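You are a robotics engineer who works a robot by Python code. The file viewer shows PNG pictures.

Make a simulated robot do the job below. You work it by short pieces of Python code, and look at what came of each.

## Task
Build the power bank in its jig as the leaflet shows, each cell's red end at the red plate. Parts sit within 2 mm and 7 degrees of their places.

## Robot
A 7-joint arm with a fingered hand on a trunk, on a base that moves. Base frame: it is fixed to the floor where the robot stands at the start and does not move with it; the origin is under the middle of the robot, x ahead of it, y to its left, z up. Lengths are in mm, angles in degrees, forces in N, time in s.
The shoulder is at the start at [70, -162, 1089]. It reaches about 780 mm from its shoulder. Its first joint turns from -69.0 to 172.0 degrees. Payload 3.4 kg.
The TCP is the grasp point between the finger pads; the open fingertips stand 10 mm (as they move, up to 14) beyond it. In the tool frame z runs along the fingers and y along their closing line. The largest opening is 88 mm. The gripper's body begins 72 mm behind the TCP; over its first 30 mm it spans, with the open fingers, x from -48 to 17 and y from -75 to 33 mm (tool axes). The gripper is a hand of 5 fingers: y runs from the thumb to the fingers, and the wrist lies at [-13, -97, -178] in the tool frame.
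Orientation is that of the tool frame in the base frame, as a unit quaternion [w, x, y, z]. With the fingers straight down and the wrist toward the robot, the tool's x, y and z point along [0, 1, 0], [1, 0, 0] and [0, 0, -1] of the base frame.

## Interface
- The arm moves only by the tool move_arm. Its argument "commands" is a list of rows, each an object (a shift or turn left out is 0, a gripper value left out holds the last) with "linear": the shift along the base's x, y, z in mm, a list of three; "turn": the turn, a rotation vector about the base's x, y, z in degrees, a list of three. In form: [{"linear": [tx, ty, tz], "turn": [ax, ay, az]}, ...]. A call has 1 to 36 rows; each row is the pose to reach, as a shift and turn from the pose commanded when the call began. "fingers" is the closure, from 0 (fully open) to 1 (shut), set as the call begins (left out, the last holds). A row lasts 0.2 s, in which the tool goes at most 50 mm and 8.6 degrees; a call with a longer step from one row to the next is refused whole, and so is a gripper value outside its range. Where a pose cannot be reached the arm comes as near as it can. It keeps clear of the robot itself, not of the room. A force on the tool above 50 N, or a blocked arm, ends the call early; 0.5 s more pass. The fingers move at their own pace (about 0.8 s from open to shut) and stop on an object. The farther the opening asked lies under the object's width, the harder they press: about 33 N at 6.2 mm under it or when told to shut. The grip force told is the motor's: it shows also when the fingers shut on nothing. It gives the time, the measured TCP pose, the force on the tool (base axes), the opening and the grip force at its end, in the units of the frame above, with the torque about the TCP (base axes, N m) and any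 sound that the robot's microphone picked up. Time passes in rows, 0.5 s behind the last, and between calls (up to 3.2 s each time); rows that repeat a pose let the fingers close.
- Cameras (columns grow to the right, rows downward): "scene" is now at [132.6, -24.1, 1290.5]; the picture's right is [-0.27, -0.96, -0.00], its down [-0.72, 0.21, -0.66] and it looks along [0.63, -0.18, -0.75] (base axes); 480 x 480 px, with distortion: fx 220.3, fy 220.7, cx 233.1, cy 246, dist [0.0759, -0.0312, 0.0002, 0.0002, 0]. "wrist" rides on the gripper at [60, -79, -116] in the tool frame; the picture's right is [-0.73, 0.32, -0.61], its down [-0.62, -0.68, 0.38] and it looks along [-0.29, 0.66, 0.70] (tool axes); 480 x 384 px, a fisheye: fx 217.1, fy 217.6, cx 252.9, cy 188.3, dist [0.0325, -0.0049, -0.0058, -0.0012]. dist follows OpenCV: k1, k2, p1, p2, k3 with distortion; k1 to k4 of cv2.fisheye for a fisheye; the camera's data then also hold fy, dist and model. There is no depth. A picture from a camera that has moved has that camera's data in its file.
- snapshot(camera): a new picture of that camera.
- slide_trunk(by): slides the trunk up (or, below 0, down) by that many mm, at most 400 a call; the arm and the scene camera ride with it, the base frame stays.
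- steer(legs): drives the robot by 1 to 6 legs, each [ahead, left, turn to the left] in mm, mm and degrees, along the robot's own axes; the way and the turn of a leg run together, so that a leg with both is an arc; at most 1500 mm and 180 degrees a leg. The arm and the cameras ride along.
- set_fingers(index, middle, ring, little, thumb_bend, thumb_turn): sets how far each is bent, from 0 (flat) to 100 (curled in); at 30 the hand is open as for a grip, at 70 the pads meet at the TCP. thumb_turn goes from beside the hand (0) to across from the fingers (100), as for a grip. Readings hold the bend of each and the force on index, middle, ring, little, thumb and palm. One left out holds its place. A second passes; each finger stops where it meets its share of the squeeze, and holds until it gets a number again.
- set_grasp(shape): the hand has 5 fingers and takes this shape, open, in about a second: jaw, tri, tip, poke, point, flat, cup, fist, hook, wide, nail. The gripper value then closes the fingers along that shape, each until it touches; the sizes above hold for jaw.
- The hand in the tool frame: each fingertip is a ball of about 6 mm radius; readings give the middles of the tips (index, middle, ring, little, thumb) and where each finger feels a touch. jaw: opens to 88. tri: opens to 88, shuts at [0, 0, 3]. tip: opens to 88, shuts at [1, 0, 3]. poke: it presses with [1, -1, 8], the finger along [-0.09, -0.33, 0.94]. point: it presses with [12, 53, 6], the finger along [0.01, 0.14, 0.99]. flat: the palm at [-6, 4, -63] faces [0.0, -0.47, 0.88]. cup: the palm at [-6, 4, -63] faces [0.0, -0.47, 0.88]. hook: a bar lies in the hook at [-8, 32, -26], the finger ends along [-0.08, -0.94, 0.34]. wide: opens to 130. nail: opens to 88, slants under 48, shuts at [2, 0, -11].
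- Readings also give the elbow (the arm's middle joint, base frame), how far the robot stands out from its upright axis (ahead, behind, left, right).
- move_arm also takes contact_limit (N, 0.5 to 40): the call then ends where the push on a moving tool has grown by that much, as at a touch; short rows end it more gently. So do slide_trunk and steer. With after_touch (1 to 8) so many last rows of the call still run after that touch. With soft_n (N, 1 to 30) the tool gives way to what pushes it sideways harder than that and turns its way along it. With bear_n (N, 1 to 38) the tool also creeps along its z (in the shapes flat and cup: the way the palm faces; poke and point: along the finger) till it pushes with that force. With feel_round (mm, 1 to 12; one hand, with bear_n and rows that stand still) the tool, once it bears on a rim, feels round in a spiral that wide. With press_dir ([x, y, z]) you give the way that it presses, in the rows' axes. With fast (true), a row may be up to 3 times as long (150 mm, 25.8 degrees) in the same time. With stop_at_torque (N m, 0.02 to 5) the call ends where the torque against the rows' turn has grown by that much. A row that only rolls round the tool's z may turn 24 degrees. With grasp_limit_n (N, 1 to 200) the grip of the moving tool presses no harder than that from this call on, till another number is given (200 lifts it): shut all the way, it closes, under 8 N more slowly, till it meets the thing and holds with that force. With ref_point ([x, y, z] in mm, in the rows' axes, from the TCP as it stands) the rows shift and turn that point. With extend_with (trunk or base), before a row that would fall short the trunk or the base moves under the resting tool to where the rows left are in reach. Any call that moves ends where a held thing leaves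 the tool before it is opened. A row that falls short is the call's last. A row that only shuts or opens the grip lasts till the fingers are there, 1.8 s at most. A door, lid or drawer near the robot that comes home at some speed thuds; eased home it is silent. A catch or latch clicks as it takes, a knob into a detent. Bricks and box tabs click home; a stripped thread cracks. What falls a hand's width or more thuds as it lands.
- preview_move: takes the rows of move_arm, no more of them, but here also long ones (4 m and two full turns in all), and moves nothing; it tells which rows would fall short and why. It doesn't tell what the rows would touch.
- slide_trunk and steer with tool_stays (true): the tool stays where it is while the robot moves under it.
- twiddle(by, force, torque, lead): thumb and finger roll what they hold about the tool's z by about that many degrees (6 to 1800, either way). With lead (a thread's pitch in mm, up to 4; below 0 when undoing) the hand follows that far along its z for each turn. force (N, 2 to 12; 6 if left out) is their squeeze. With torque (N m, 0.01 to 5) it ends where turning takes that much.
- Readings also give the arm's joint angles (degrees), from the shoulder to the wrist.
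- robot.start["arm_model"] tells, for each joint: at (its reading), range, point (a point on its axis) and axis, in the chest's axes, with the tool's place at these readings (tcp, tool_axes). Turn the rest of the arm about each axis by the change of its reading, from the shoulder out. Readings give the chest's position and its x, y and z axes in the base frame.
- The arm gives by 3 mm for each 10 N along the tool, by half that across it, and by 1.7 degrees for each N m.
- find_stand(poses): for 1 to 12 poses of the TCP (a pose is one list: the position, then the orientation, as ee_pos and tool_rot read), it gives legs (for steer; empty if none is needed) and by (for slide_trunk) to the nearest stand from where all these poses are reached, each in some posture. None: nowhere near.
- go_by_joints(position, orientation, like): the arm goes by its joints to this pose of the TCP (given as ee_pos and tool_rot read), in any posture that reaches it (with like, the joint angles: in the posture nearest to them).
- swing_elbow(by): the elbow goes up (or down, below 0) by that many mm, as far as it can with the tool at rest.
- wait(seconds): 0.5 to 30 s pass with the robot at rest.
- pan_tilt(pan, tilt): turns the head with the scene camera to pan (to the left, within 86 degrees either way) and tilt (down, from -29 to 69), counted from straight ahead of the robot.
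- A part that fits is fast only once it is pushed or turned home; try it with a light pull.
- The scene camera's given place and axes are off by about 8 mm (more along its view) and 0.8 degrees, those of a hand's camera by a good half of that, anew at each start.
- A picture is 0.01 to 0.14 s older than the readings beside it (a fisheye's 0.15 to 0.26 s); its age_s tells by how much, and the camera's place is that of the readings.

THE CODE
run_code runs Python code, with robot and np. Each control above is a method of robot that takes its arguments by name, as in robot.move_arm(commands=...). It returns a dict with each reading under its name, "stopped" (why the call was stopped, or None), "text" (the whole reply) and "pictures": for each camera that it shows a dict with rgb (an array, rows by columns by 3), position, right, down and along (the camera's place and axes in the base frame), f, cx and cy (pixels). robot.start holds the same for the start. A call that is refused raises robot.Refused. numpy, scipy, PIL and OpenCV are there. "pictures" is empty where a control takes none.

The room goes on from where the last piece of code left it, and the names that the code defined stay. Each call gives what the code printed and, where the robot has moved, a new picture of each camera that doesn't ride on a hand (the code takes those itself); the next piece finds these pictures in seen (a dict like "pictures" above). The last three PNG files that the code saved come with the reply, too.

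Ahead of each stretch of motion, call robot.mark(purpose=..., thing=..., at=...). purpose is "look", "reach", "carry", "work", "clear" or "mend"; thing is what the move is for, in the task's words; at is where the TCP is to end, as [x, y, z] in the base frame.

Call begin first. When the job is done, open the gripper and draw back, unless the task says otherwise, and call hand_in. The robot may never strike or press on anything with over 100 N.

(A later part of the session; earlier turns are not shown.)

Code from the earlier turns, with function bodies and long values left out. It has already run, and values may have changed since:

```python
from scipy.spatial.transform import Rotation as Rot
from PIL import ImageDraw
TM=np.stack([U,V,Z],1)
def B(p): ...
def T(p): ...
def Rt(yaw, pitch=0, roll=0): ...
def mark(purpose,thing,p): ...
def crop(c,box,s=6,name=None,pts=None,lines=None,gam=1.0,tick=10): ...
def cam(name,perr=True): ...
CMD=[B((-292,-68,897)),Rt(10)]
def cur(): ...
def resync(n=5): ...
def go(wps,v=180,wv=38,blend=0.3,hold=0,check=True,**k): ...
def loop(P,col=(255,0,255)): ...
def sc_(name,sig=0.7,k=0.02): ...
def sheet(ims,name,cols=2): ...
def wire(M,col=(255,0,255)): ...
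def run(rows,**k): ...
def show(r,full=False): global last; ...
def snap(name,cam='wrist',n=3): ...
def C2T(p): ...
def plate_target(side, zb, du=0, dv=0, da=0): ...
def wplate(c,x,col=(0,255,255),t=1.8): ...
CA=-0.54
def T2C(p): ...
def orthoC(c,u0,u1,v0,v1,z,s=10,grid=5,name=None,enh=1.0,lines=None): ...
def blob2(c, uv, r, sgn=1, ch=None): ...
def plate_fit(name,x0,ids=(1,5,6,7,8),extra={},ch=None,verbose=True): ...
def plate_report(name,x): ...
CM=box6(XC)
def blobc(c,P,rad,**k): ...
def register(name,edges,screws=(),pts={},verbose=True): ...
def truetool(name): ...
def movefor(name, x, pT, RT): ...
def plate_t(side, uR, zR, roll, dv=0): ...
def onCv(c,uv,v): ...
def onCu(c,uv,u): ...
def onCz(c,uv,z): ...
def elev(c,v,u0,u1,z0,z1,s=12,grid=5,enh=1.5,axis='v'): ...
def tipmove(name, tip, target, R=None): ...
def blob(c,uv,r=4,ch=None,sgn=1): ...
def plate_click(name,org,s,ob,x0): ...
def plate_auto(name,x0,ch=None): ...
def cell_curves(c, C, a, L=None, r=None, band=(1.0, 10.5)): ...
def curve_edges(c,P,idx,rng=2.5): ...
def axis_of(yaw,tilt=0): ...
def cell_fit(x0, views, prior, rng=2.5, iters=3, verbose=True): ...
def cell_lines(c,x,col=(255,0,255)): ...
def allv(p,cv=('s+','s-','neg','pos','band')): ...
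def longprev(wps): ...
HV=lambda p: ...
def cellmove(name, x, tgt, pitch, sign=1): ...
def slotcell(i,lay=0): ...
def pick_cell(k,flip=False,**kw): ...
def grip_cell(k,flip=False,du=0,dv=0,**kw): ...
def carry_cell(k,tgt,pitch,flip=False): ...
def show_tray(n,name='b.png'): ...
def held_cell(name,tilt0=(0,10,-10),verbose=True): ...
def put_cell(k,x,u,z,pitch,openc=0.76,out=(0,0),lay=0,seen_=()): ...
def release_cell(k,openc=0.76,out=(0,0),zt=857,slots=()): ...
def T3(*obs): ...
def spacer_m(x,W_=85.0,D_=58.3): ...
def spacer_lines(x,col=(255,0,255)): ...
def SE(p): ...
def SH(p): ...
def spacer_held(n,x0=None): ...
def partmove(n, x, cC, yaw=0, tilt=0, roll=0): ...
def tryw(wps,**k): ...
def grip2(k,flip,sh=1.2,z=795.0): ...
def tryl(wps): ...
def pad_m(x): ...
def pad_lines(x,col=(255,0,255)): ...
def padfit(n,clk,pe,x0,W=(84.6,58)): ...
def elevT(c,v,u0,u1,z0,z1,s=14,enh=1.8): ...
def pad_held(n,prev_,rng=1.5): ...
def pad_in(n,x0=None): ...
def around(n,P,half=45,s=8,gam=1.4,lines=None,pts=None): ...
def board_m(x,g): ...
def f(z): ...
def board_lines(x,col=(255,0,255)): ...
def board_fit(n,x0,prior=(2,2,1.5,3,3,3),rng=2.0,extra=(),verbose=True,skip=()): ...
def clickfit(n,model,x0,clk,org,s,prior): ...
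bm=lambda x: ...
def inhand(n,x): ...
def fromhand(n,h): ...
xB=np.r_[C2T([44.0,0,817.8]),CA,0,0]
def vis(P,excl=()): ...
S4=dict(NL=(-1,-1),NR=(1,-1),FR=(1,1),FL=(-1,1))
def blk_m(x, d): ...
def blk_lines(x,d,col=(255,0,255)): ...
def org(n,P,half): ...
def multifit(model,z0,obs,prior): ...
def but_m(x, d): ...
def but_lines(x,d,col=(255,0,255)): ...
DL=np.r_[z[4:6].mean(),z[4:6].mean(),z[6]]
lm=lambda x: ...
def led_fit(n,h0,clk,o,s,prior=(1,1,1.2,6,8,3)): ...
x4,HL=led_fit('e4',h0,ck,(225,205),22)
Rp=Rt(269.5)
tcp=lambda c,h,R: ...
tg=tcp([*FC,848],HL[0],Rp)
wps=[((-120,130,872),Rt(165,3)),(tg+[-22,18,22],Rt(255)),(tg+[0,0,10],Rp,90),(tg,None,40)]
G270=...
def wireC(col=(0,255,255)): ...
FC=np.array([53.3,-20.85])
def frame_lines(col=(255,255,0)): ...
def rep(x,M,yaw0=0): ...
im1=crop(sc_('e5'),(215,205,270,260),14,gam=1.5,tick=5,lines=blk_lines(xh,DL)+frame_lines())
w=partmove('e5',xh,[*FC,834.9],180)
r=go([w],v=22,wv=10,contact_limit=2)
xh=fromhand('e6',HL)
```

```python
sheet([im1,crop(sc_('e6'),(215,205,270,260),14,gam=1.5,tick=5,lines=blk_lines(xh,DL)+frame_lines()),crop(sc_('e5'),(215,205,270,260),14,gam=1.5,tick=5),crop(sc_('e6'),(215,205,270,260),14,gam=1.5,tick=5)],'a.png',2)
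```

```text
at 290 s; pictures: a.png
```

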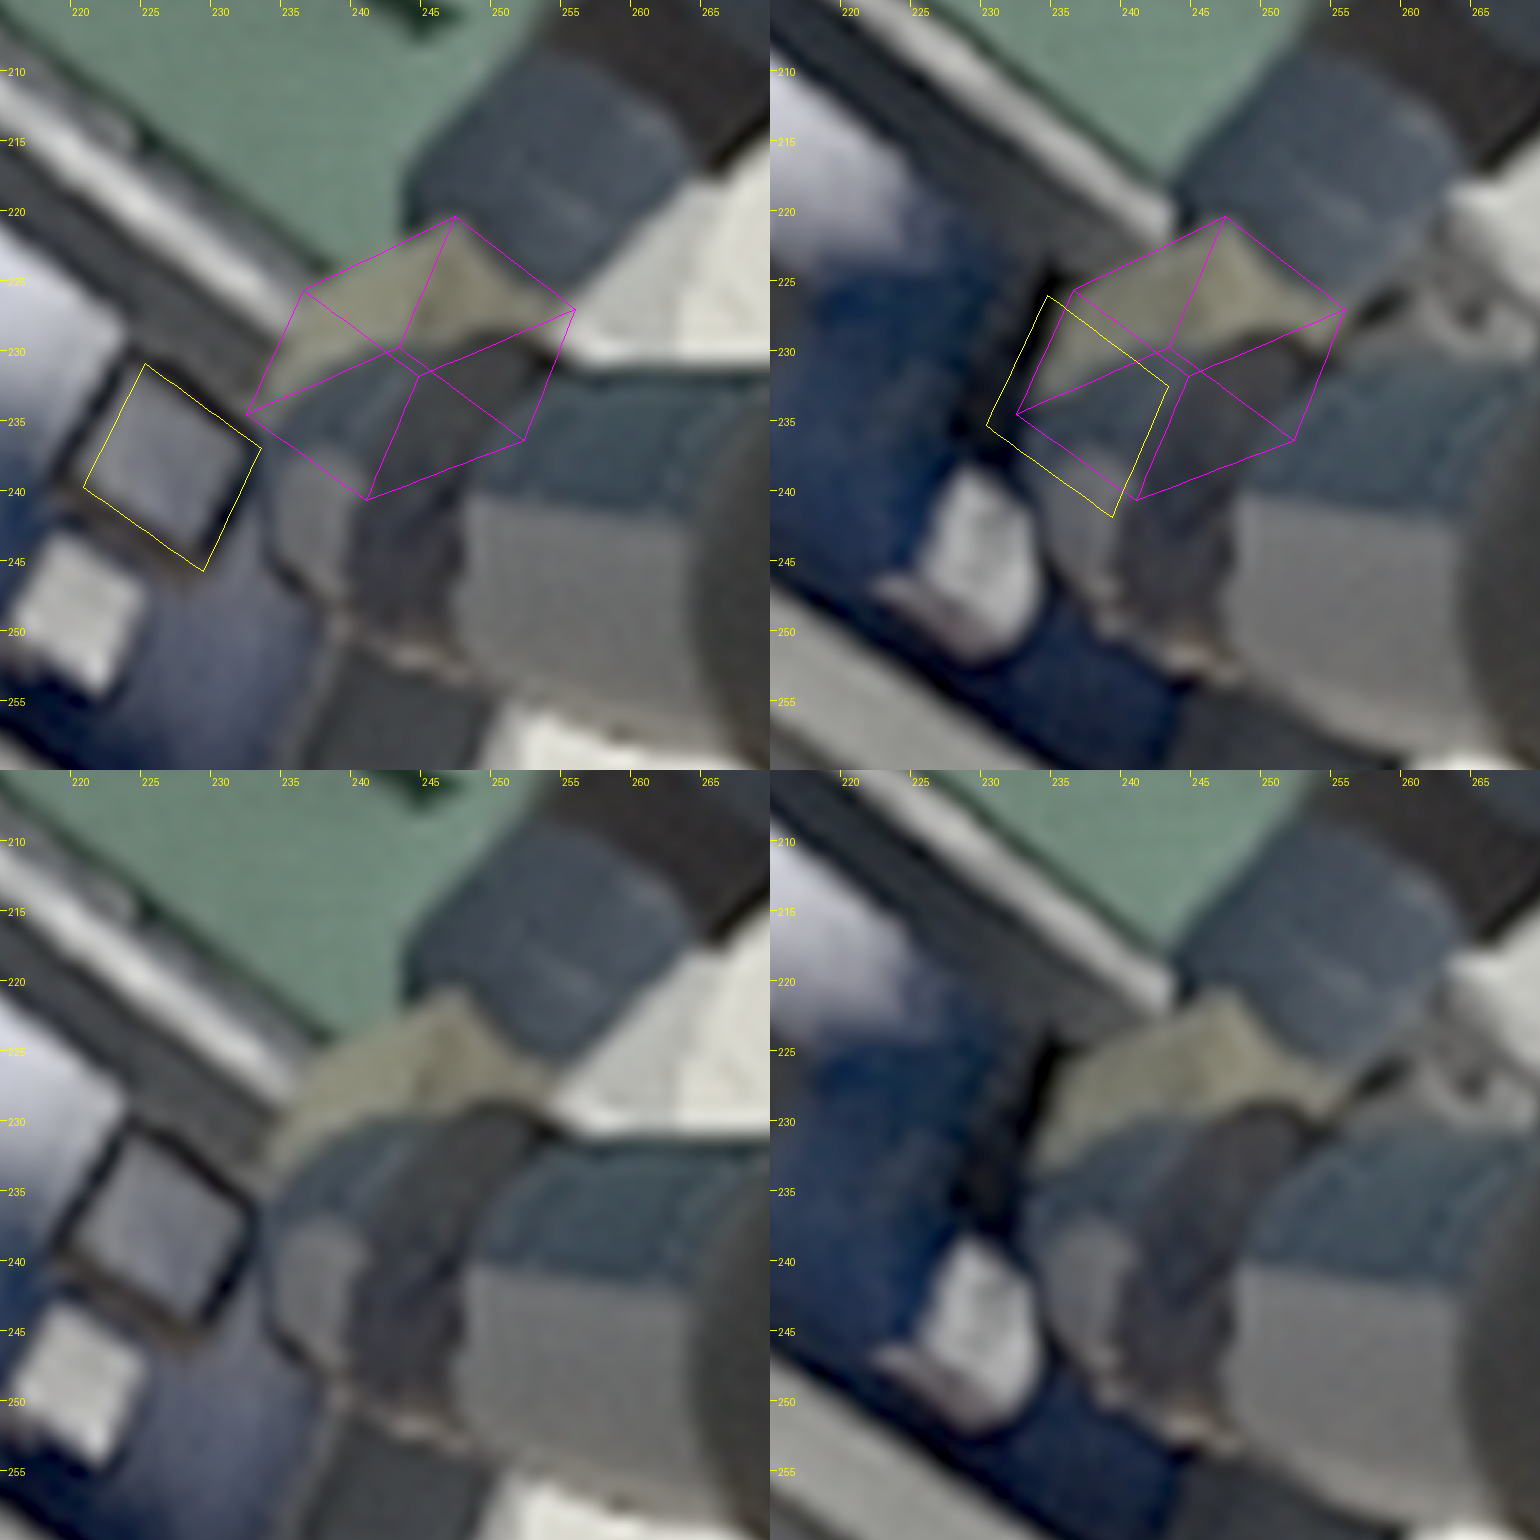

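```python
w=partmove('e6',xh,[*FC,830.4],180)
mark('carry','LED cube',w[0])
r=go([w],v=6,wv=10,contact_limit=2); print(r['fingertips'])
snap('e7',n=5); register('e7',G270,('sFR',))
xh=fromhand('e7',HL); rep(xh,lm(xh),180)
sheet([crop(sc_('e7'),(215,205,270,260),14,gam=1.5,tick=5,lines=blk_lines(xh,DL)+frame_lines()),crop(sc_('e7'),(215,205,270,260),14,gam=1.5,tick=5)],'a.png',2)
```

```text
t 291.1 [ 54.   -8.3 834.4] yaw -90.4 p -0.8 r 0.3 F [0.1 0.  1.4] gap 5.9 gf 4.6 ff [4.8, 0.1, 0.0, 0.0, 4.8, 0.0] q [53, 51, -131, 108, -126, 74, 33]
    touch: [[1.4, 3.3, 2.3], -, -, -, [1.2, -4.1, 2.9]]
    stopped in row 5: the force on the tool changed by as much as was asked; the commanded pose now lies on the row's line, as far along as the tool got
    cmd [ 54.3  -7.8 833.5] yaw -90.7 p -1.1 r -0.2
[[1.1, 7.1, 3.5], [-7.2, -3.4, -47.9], [-20.9, -4.0, -53.9], [-31.3, -5.2, -57.4], [0.7, -9.0, 1.4]]
e7 cam-implied tool [ 55.8  -8.6 834.3] yaw -90.5 p -0.8 r 0.2 | cmd [ 54.3  -7.8 833.5] yaw -90.7 p -1.1 r -0.2
e7 reg [-0.66 -0.62  0.44  0.08 -0.04 -0.07] ['sFR'] n 43 rms 0.26 tool [ 55.2  -7.8 833.8] yaw -90.6 p -0.8 r 0.3
top [ 53.13 -20.72 833.12] bottom [ 53.14 -20.7  819.79] ang [ 0.2  0.  -0.1]
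at 291 s; pictures: scene, a.png
```

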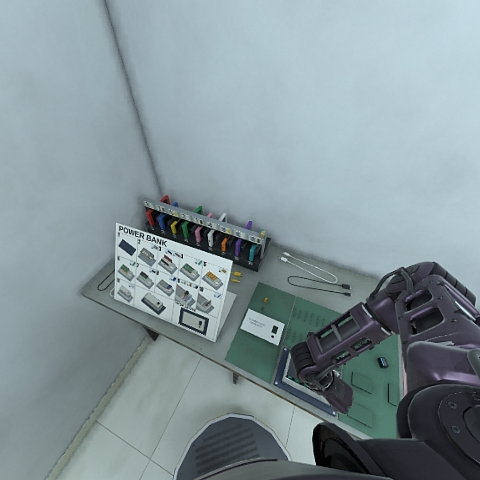

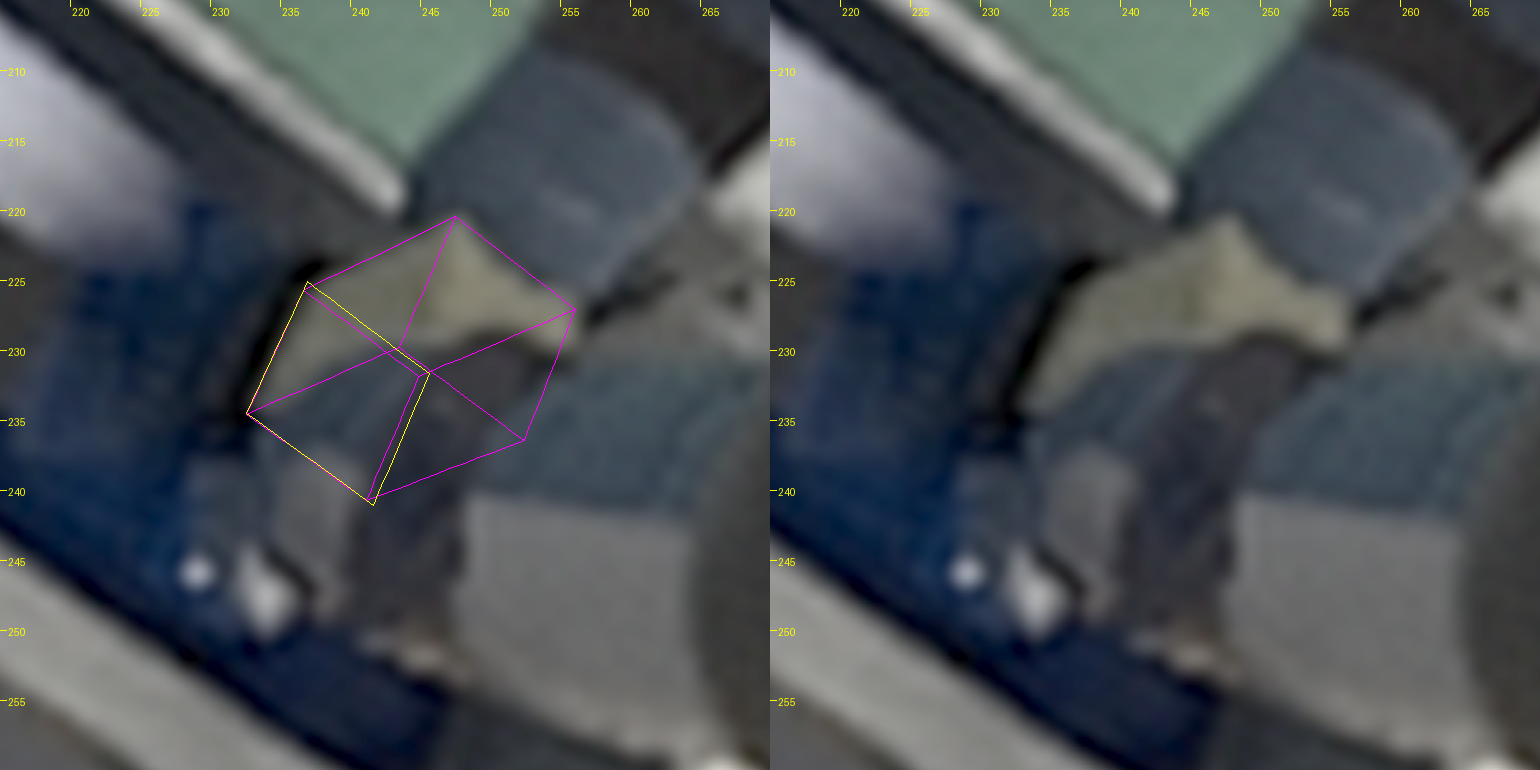

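```python
def oc(n,z_,box=(44,62,-30,-11),s=32,enh=2.0,sh=True):
    im=orthoC(sc_(n) if sh else cam(n),*box,z_,s=s,grid=1,enh=enh) if False else orthoC(sc_(n) if sh else cam(n),*box,z_,s=s,grid=2,enh=enh)
    ImageDraw.Draw(im).text((60,30),n,fill=(255,0,0)); return im
sheet([oc('e5',820),oc('e7',820),oc('b9',820),oc('e5',820,sh=False),oc('e7',820,sh=False),oc('b8',820)],'a.png',3)
```

```text
at 291 s; pictures: a.png
```

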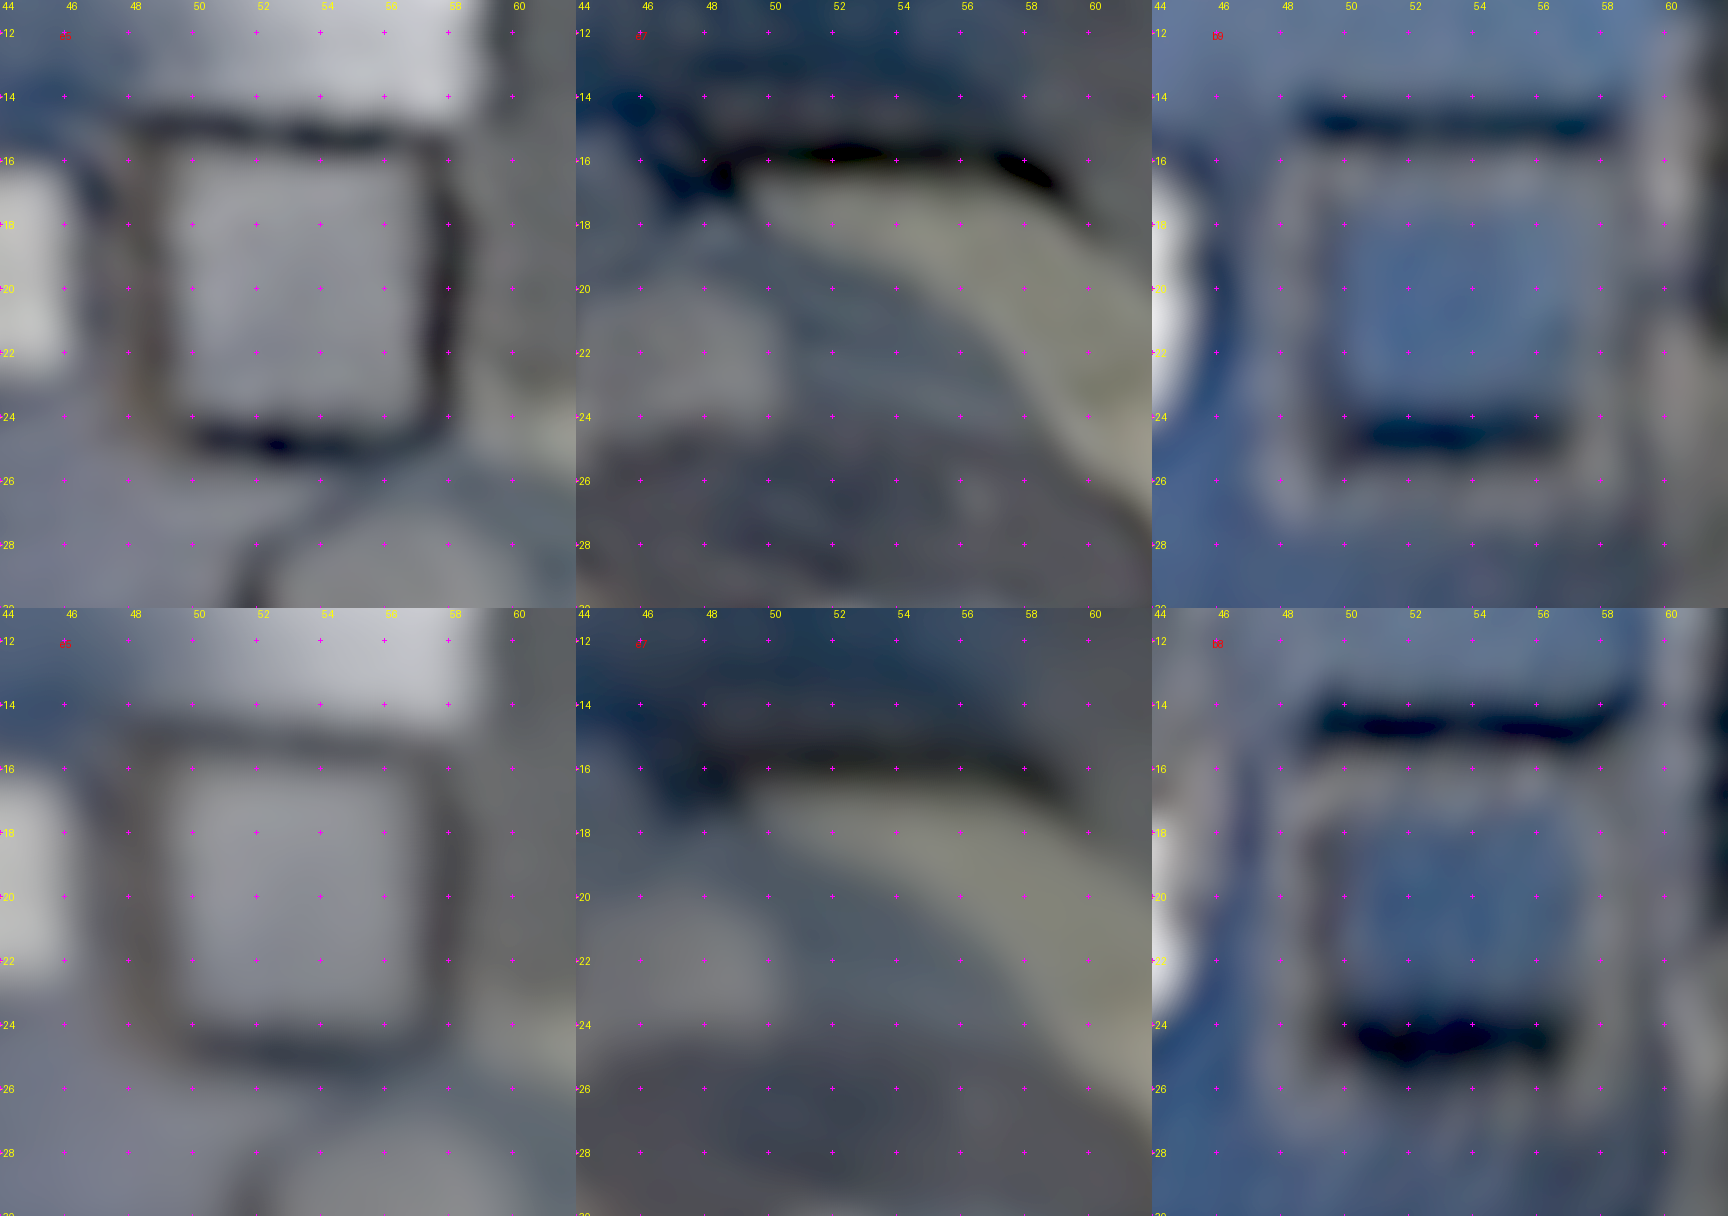

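```python
FC=np.array([53.05,-21.25]); p=T(CMD[0])
r=go([(p+[0,-0.2,0.8],None),(p+[-0.05,-0.6,0.6],None),(p+[-0.05,-0.6,-2.8],None)],v=4,blend=0,contact_limit=2); print(r['fingertips'])
snap('e8',n=5); register('e8',G270,('sFR',))
xh=fromhand('e8',HL); rep(xh,lm(xh),180)
sheet([crop(sc_('e8'),(215,205,270,260),11,gam=1.5,tick=5,lines=blk_lines(xh,DL)+frame_lines()),oc('e8',820)],'a.png',2)
```

```text
t 292.9 [ 54.   -9.7 832.1] yaw -90.4 p -0.8 r 0.3 F [-0.   0.5  1.5] gap 6.8 gf 5.2 ff [5.0, 0.0, 0.1, 0.0, 5.0, 0.1] q [53, 50, -131, 108, -126, 74, 33]
    touch: [[0.9, 4.3, 3.5], -, -, -, [0.8, -4.1, 2.1]]
    stopped in row 6: the force on the tool changed by as much as was asked; the commanded pose now lies on the row's line, as far along as the tool got
    cmd [ 54.2  -8.4 833.2] yaw -90.7 p -1.1 r -0.2
[[1.4, 6.6, 2.7], [-7.2, -3.4, -47.9], [-20.9, -4.0, -53.9], [-31.3, -5.2, -57.4], [-0.1, -8.3, 2.4]]
e8 cam-implied tool [ 55.3  -9.4 833.8] yaw -90.6 p -0.8 r 0.2 | cmd [ 54.2  -8.4 833.2] yaw -90.7 p -1.1 r -0.2
e8 reg [-0.3  -0.87 -0.37  0.09 -0.03 -0.05] ['sFR'] n 39 rms 0.17 tool [ 54.7  -8.8 833.3] yaw -90.6 p -0.8 r 0.2
top [ 52.63 -21.72 832.57] bottom [ 52.63 -21.7  819.25] ang [ 0.1 -0.  -0.1]
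at 293 s; pictures: scene, a.png
```

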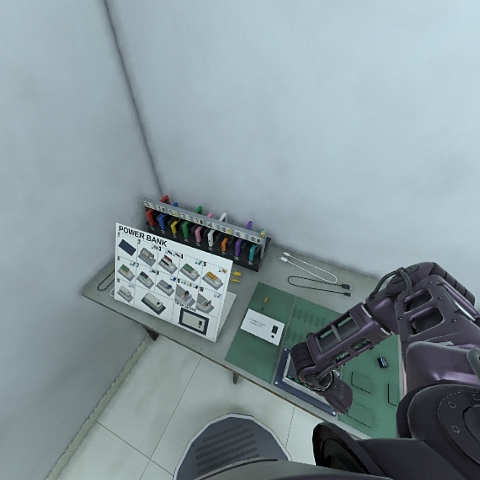

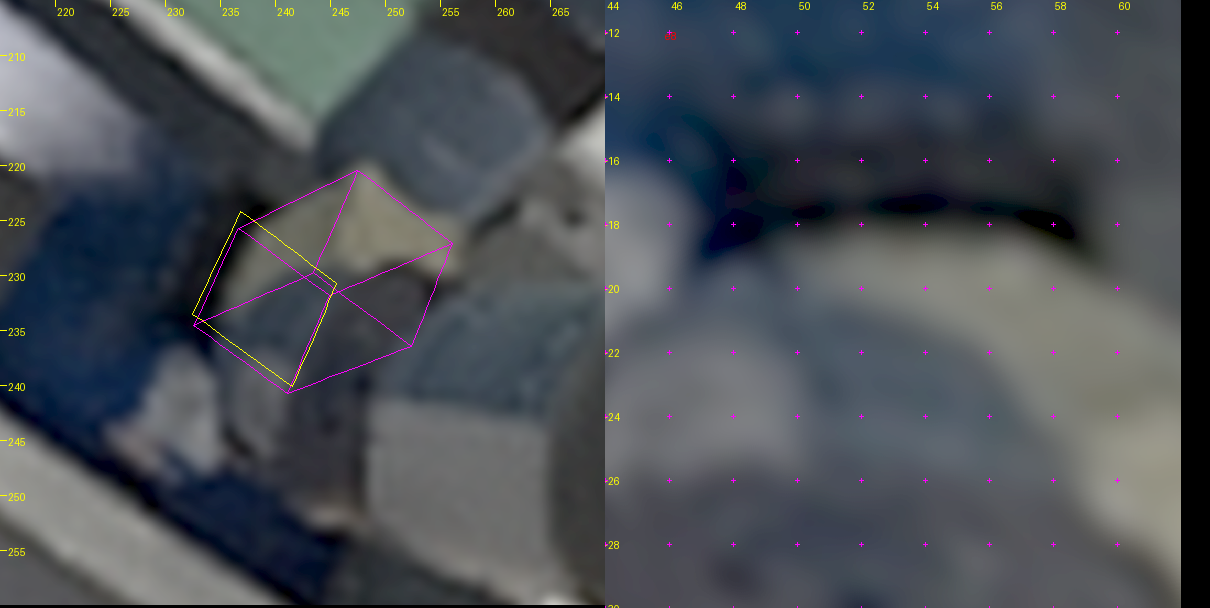

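```python
sheet([crop(sc_(n),(228,212,263,247),22,gam=1.7,tick=5) for n in ('e7','e8')]+[crop(cam(n),(228,212,263,247),22,gam=1.7,tick=5,lines=blk_lines(fromhand(n,HL),DL)+frame_lines()) for n in ('e7','e8')],'a.png',2)
```

```text
at 293 s; pictures: a.png
```

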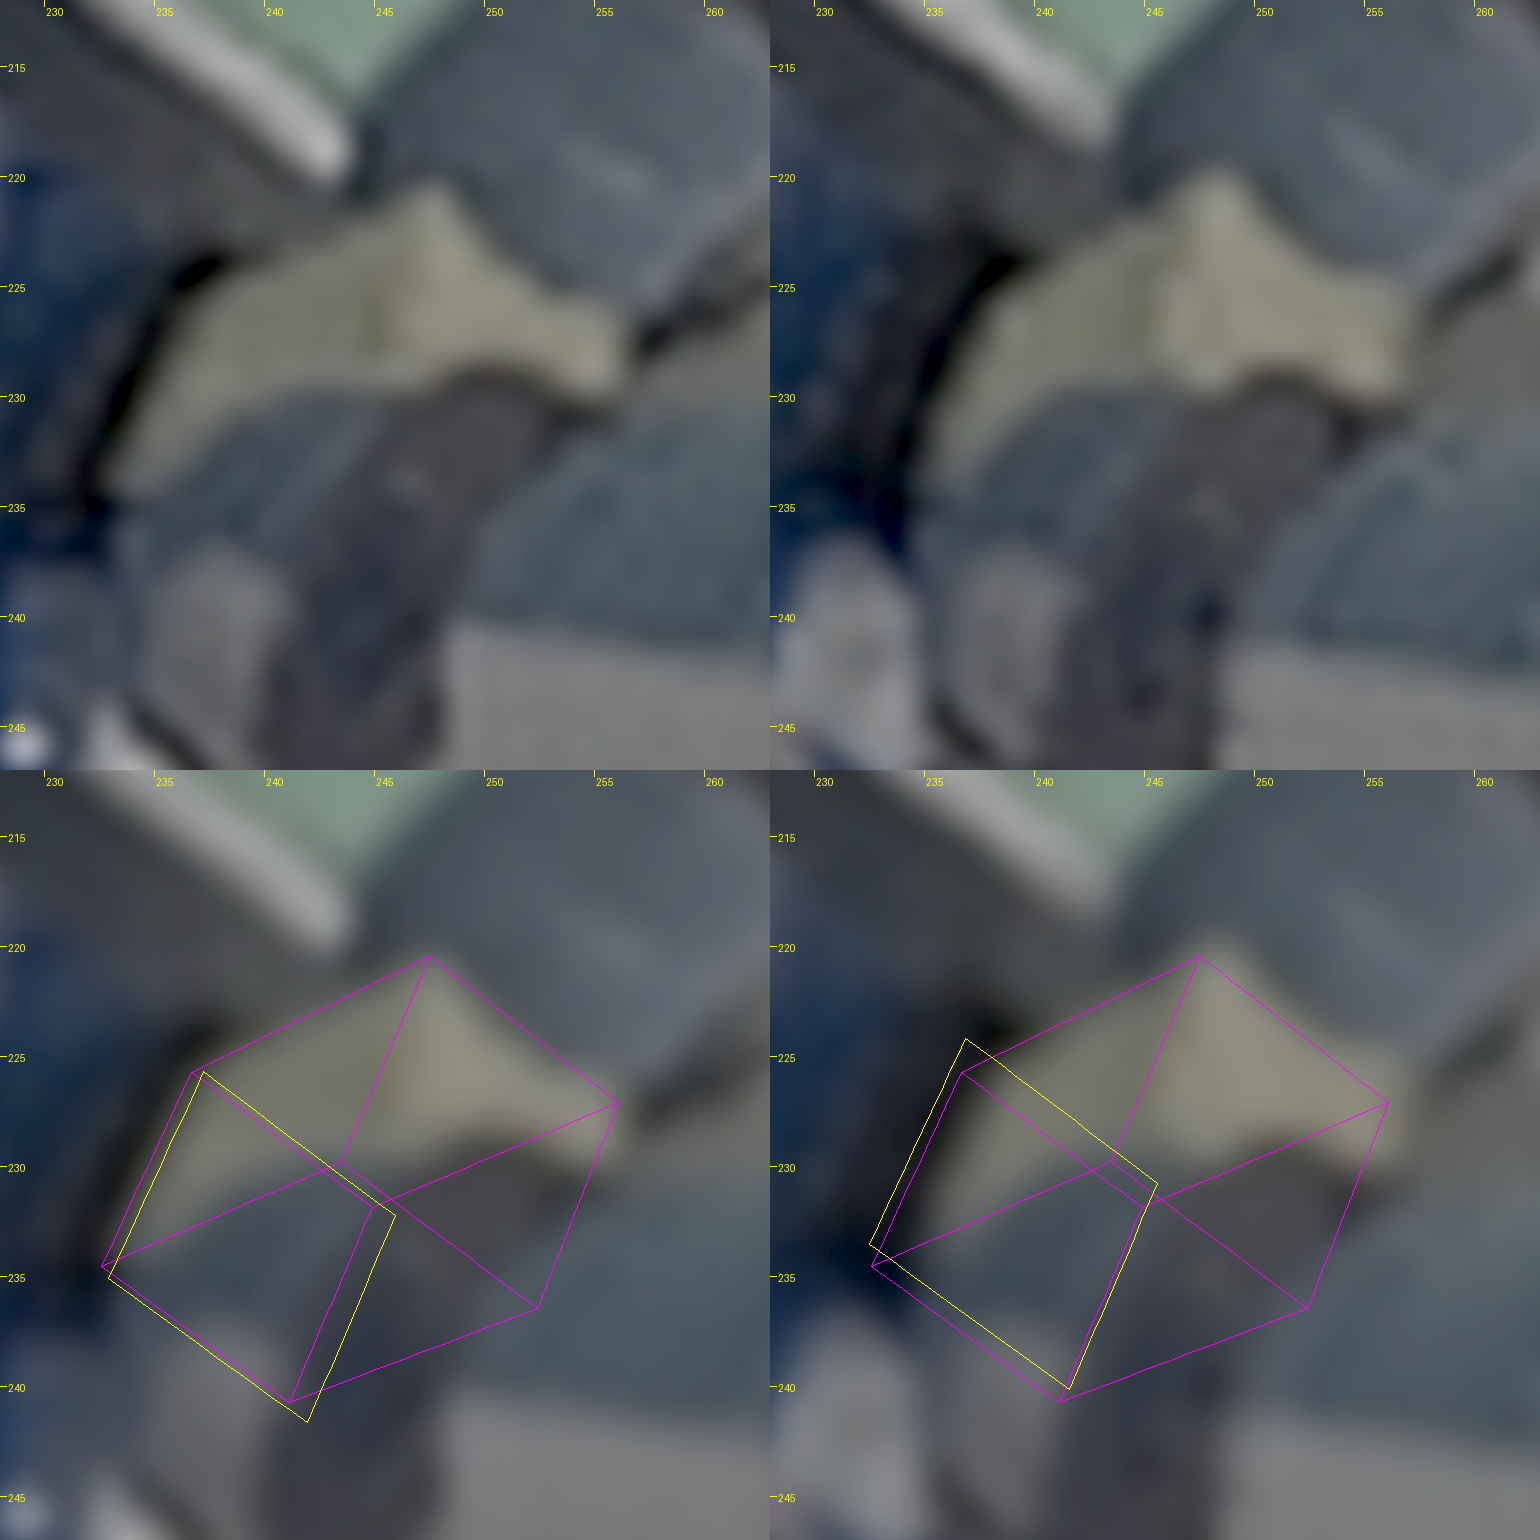

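```python
def Trows(ds): return [{'linear':(TM@np.array(d,float)).round(3).tolist()} for d in ds]
HL2=(HL[0]+[-0.15,0.1,-1.0],HL[1])
r=run(Trows([(0.1,0.3,0),(0.2,0.6,0),(0.3,0.9,0),(0.4,1.1,0),(0.4,1.1,0),(0.4,1.1,0)]),bear_n=2); print(r['fingertips'])
snap('e9',n=5); register('e9',G270,('sFR',))
xh=fromhand('e9',HL2); rep(xh,lm(xh),180)
sheet([crop(sc_('e9'),(228,212,263,247),20,gam=1.7,tick=5,lines=blk_lines(xh,DL)+frame_lines()),oc('e9',820)],'a.png',2)
```

```text
t 294.4 [ 54.4  -9.7 831.8] yaw -90.4 p -0.8 r 0.3 F [-0.3 -0.6  2.4] gap 6.7 gf 5.2 ff [4.7, 0.0, 0.0, 0.0, 4.8, 0.0] q [53, 50, -131, 108, -126, 74, 33]
    mean force: [-0.29, 0.46, 1.46]
    touch: [[1.7, 4.0, 3.2], -, -, -, [1.0, -3.8, 2.2]]
    cmd [ 55.4  -8.1 832.4] yaw -90.7 p -1.1 r -0.2
[[1.4, 6.6, 2.7], [-7.2, -3.4, -47.9], [-20.9, -4.0, -53.9], [-31.3, -5.2, -57.4], [1.5, -8.0, 1.8]]
e9 cam-implied tool [ 55.7  -9.2 833.6] yaw -90.6 p -0.8 r 0.2 | cmd [ 55.4  -8.1 832.4] yaw -90.7 p -1.1 r -0.2
e9 reg [ 0.1  -1.09 -0.65  0.09 -0.03 -0.04] ['sFR'] n 39 rms 0.19 tool [ 55.2  -8.8 833.5] yaw -90.6 p -0.8 r 0.2
top [ 53.26 -21.85 833.77] bottom [ 53.26 -21.83 820.45] ang [ 0.1 -0.  -0.1]
at 294 s; pictures: scene, a.png
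```

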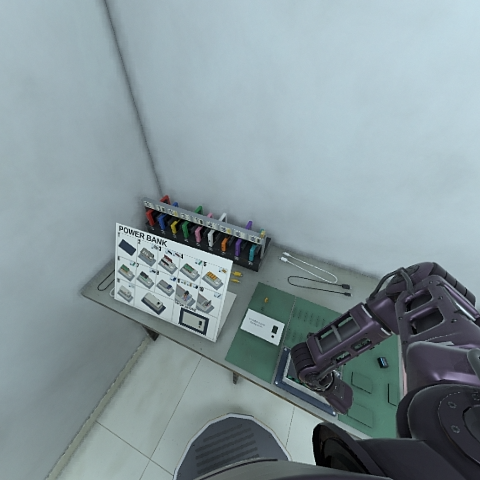

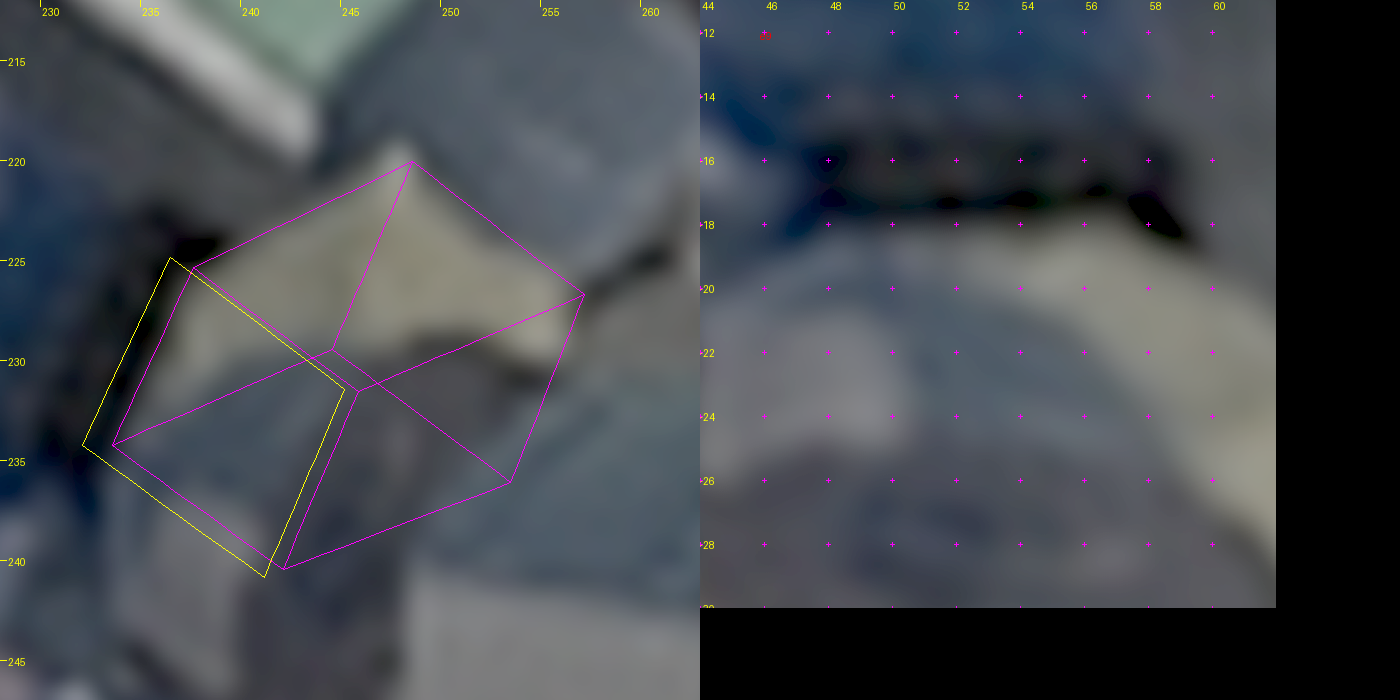

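```python
def rotT(rv): return TM@Rot.from_rotvec(np.radians(rv)).as_matrix()@TM.T
def pivot(base,P,rv,d=(0,0,0)):
    # base: (Tpos,R) commanded; P: pivot, table frame in the commanded frame; rv: rotation vector in table axes
    Q=rotT(rv); return T(B(P)+Q@(B(base[0])-B(P)))+np.array(d,float),Q@base[1]
base=(T(CMD[0]),CMD[1].copy()); pw,Rw=truetool('e9')
bot=T(CMD[0]+(B(lm(xh)['b'])-pw))     # cube's bottom in commanded terms
off=FC-T2C(lm(xh)['b'])[:2]; print(off)
TILT=np.array([-7,7,0])
w0=(base[0]+[0,0,2.0],base[1])
w1=pivot(base,bot,TILT,[off[0]-0.9,off[1]-0.9,2.6])
w2=pivot(base,bot,TILT,[off[0]-0.9,off[1]-0.9,-0.8])
r=go([w0,w1],v=10,wv=12,blend=0)
r=go([w2],v=6,contact_limit=1.5); print(r['fingertips'])
snap('e10',n=5); register('e10',G270,('sFR',))
xh=fromhand('e10',HL2); rep(xh,lm(xh),180); print({k:T2C(v).round(1).tolist() for k,v in lm(xh).items() if k[0]=='b'})
sheet([crop(sc_('e10'),(228,212,263,247),20,gam=1.7,tick=5,lines=blk_lines(xh,DL)+frame_lines()),oc('e10',820)],'a.png',2)
```

```text
[-0.2094668   0.57618614]
t 296.3 [ 55.8  -6.  835.7] yaw -90.3 p 6.0 r -6.9 F [-0.2 -0.2 -0.2] gap 6.6 gf 4.9 ff [4.5, 0.0, 0.0, 0.1, 4.6, 0.1] q [55, 57, -130, 109, -125, 65, 22]
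    touch: [[1.2, 4.9, 3.6], -, -, -, [1.2, -3.5, 2.1]]
t 297.6 [ 56.4  -7.2 833.8] yaw -90.4 p 6.1 r -6.8 F [0.6 0.5 2. ] gap 5.2 gf 5.3 ff [4.6, 0.1, 0.1, 0.1, 4.7, 0.0] q [55, 57, -130, 108, -125, 65, 22]
    touch: [[1.2, 4.0, 3.1], -, -, -, [1.7, -4.1, 1.8]]
    stopped in row 4: the force on the tool changed by as much as was asked; the commanded pose now lies on the row's line, as far along as the tool got
    cmd [ 55.8  -6.9 833.2] yaw -90.2 p 5.9 r -7.2
[[1.4, 6.6, 2.7], [-7.2, -3.4, -47.9], [-20.9, -4.0, -53.9], [-31.3, -5.2, -57.4], [0.9, -9.2, 1.6]]
e10 cam-implied tool [ 56.9  -7.8 834.1] yaw -90.3 p 6.0 r -6.8 | cmd [ 55.8  -6.9 833.2] yaw -90.2 p 5.9 r -7.2
e10 reg [-0.74  0.07 -0.18  0.08 -0.03 -0.12] ['sFR'] n 47 rms 0.26 tool [ 56.   -7.  833.5] yaw -90.5 p 6.1 r -6.8
top [ 54.07 -20.1  833.75] bottom [ 52.5  -21.7  820.62] ang [-0.6 -6.8  7. ]
{'b': [52.5, -21.7, 820.6], 'bNL': [56.5, -17.8, 819.7], 'bNR': [48.5, -17.7, 820.6], 'bFR': [48.5, -25.6, 821.6], 'bFL': [56.5, -25.7, 820.6]}
at 298 s; pictures: scene, a.png
```

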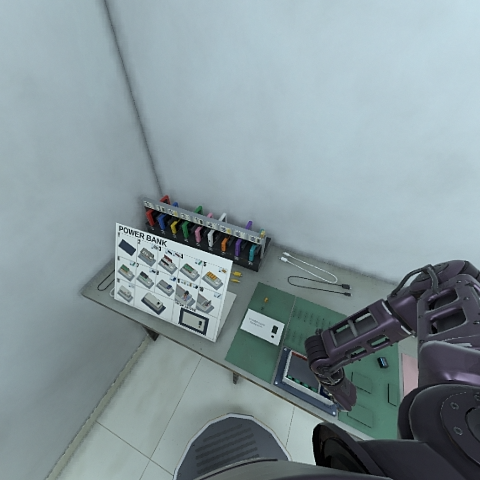

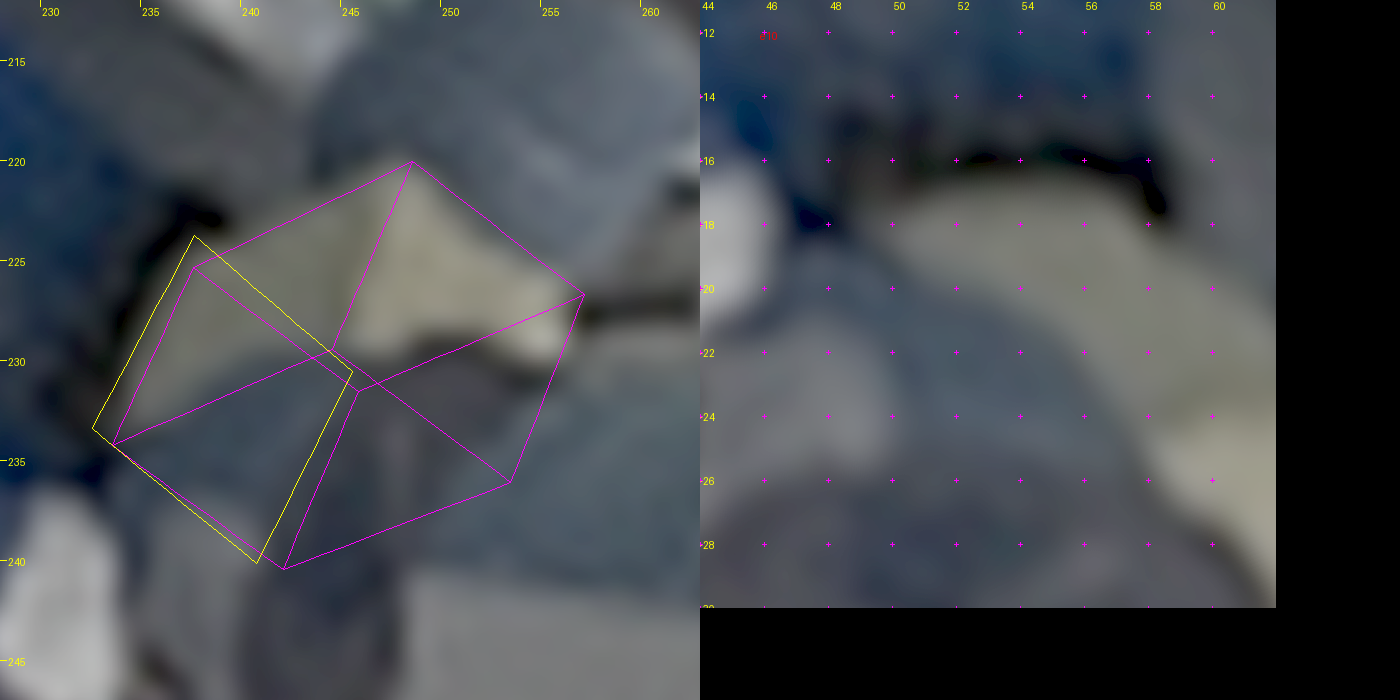

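```python
r=run(Trows([(0,-0.4,0),(0,-0.8,0),(-0.1,-1.2,0),(-0.1,-1.6,0),(-0.1,-1.9,0),(-0.1,-1.9,0),(-0.1,-1.9,0)]),bear_n=1.5); print(r['fingertips'])
def look(n,H=None):
    global xh
    snap(n,n=5); register(n,G270,('sFR',))
    xh=fromhand(n,HL2 if H is None else H); rep(xh,lm(xh),180)
    sheet([crop(sc_(n),(228,212,263,247),20,gam=1.7,tick=5,lines=blk_lines(xh,DL)+frame_lines()),oc(n,820)],'a.png',2)
look('e11')
```

```text
t 299.4 [ 56.9  -9.1 834.3] yaw -90.4 p 6.1 r -6.8 F [0.9 1.8 3. ] gap 5.2 gf 4.8 ff [4.7, 0.0, 0.0, 0.0, 4.6, 0.0] q [54, 57, -130, 109, -125, 65, 22]
    mean force: [1.17, -1.05, 1.84]
    touch: [[0.9, 4.0, 3.2], -, -, -, [0.4, -3.4, 2.5]]
    cmd [ 56.   -9.  833.5] yaw -90.2 p 5.9 r -7.2
[[1.4, 6.6, 2.7], [-7.2, -3.4, -47.9], [-20.9, -4.0, -53.9], [-31.3, -5.2, -57.4], [0.9, -9.2, 1.6]]
e11 cam-implied tool [ 56.2  -9.2 833.9] yaw -90.3 p 5.9 r -6.6 | cmd [ 56.   -9.  833.5] yaw -90.2 p 5.9 r -7.2
e11 reg [-0.77  0.16 -0.66  0.08 -0.02 -0.04] ['sFR'] n 48 rms 0.31 tool [ 55.6  -8.6 834. ] yaw -90.5 p 6.0 r -6.7
top [ 53.69 -21.7  834.24] bottom [ 52.13 -23.29 821.11] ang [-0.5 -6.7  6.9]
at 299 s; pictures: scene, a.png
```

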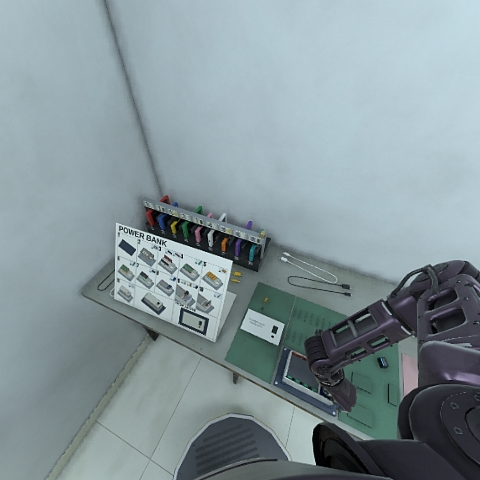

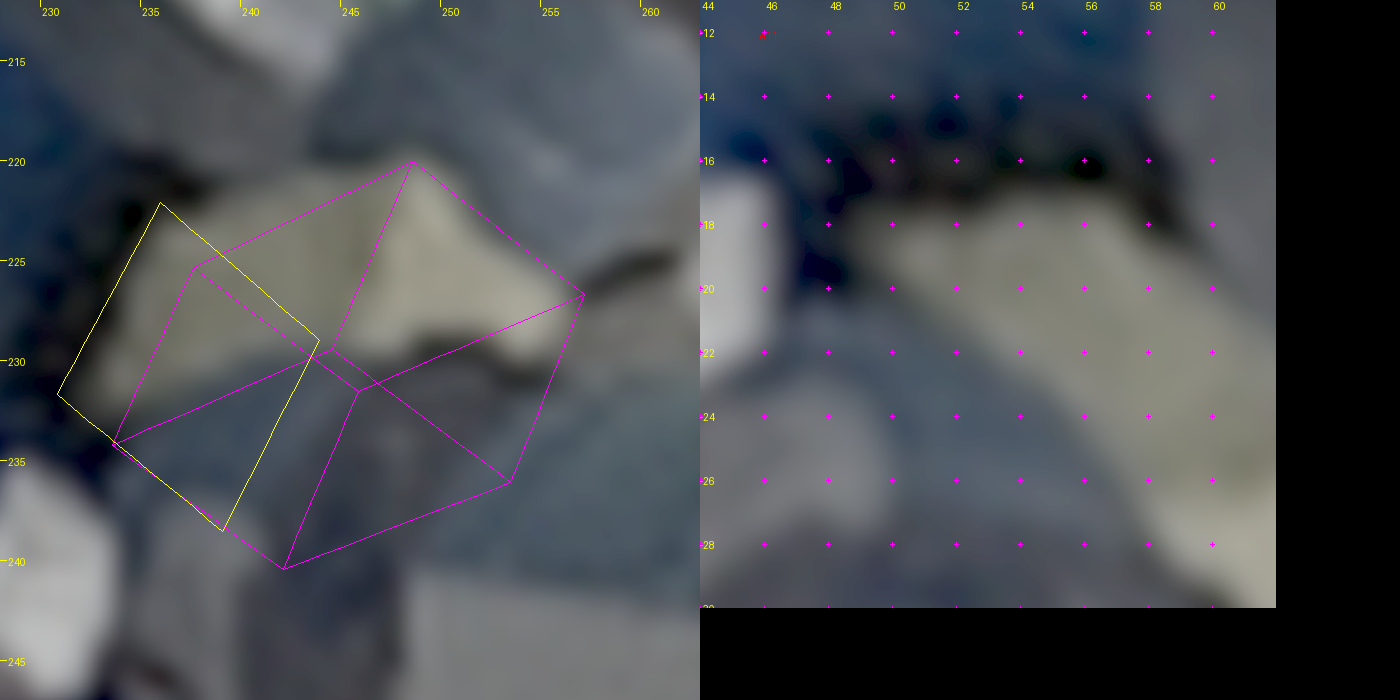

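```python
x11,HL3=led_fit('e11',HL2,dict(NL=(412,158),FL=(572,300),bNL=(160,212),bNR=(82,410)),(228,212),20,prior=(.6,.6,.6,5,4,12))
rep(x11,lm(x11),180); print({k:T2C(v).round(1).tolist() for k,v in lm(x11).items() if k[0]=='b'})
crop(sc_('e11'),(226,212,263,247),24,'a.png',gam=1.9,tick=5,lines=blk_lines(x11,DL)+frame_lines())
```

```text
clickfit [ 55.48  -7.99 834.14 180.95  -4.38  -1.91] max res px 0.46
top in tool [ 0.63 -0.14 -0.18] bottom [ 2.6   0.21 12.99] axes(u,v,z) in tool
 [[-0.03 -1.    0.03]
 [-0.99  0.04  0.15]
 [-0.15 -0.03 -0.99]]
top [ 53.54 -21.59 834.14] bottom [ 52.51 -21.17 820.86] ang [ 1.5 -4.4 -1.9]
{'b': [52.5, -21.2, 820.9], 'bNL': [56.4, -17.1, 820.7], 'bNR': [48.4, -17.3, 821.3], 'bFR': [48.6, -25.3, 821.0], 'bFL': [56.6, -25.1, 820.4]}
at 299 s; pictures: a.png
```

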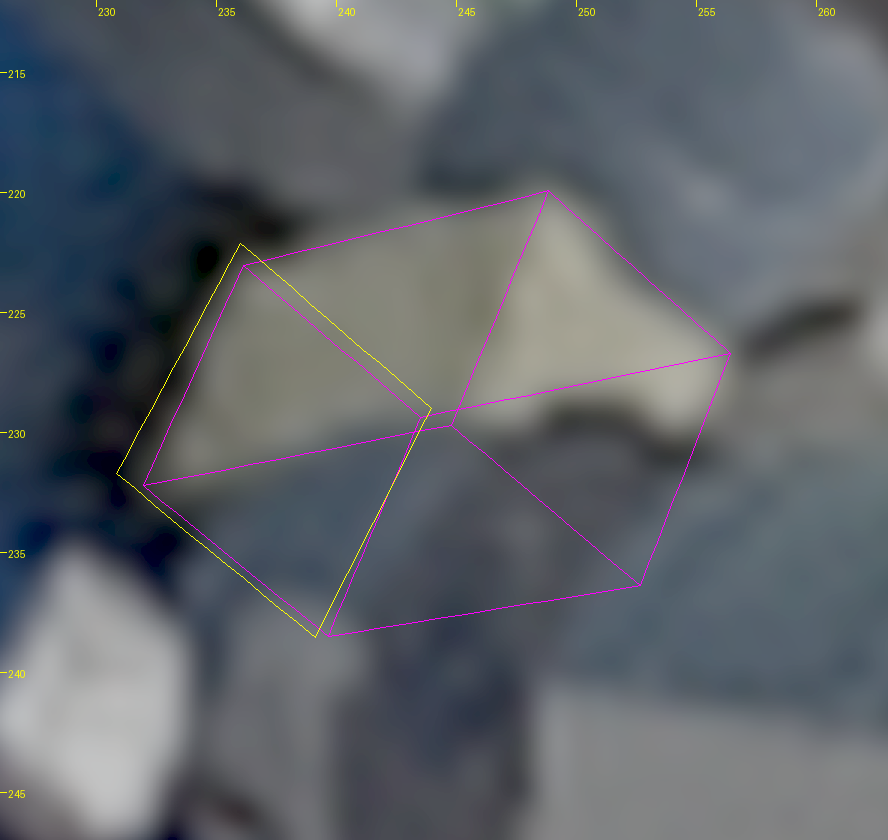

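```python
base=(T(CMD[0]),CMD[1].copy()); pw,Rw=truetool('e11')
bot=T(CMD[0]+(B(lm(x11)['b'])-pw))
def rowsof(wps):
    p0,R0_=cur(); return [{'linear':(B(p)-p0).round(3).tolist(),'turn':np.degrees(Rot.from_matrix(R@R0_.T).as_rotvec()).round(3).tolist()} for p,R in wps]
W_=[pivot(base,bot,[0,-1.2*k,0],[0,0.2*k,0]) for k in (0,1,2,3,4)]
W_+=[pivot(base,bot,[0,-4.8,0],[0.6*np.sin(a),0.5+0.6*np.cos(a),0]) for a in np.radians([0,60,120,180,240,300,360])]+[pivot(base,bot,[0,-4.8,0],[0,0.5,0])]*2
mark('work','LED cube',W_[-1][0]+[0,0,-2])
r=run(rowsof(W_),bear_n=6,grasp_limit_n=9); print(r['fingertips'])
look('e12',HL3)
```

```text
t 302.6 [ 54.4  -8.7 832.3] yaw -90.9 p 1.3 r -6.6 F [1.5 2.  6. ] gap 5.7 gf 9.1 ff [9.8, 0.0, 0.0, 0.0, 9.9, 0.0] q [54, 53, -130, 106, -121, 69, 23]
    touch: [[0.6, 3.8, 2.7], -, -, -, [0.7, -4.3, 2.2]]
    cmd [ 54.   -8.9 830.2] yaw -90.8 p 1.0 r -7.2
[[0.9, 7.2, 3.4], [-7.0, -1.7, -49.9], [-20.7, -2.8, -55.2], [-31.2, -4.6, -59.2], [1.2, -8.1, 1.7]]
e12 cam-implied tool [ 54.6  -9.2 831.7] yaw -90.8 p 1.3 r -6.6 | cmd [ 54.   -8.9 830.2] yaw -90.8 p 1.0 r -7.2
e12 reg [ 0.27 -0.78 -0.65  0.13 -0.04 -0.06] ['sFR'] n 43 rms 0.25 tool [ 54.4  -8.6 832.7] yaw -91.0 p 1.3 r -6.6
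top [ 52.37 -21.55 832.83] bottom [ 52.42 -21.11 819.51] ang [ 1.5  0.3 -1.9]
at 303 s; pictures: scene, a.png
```

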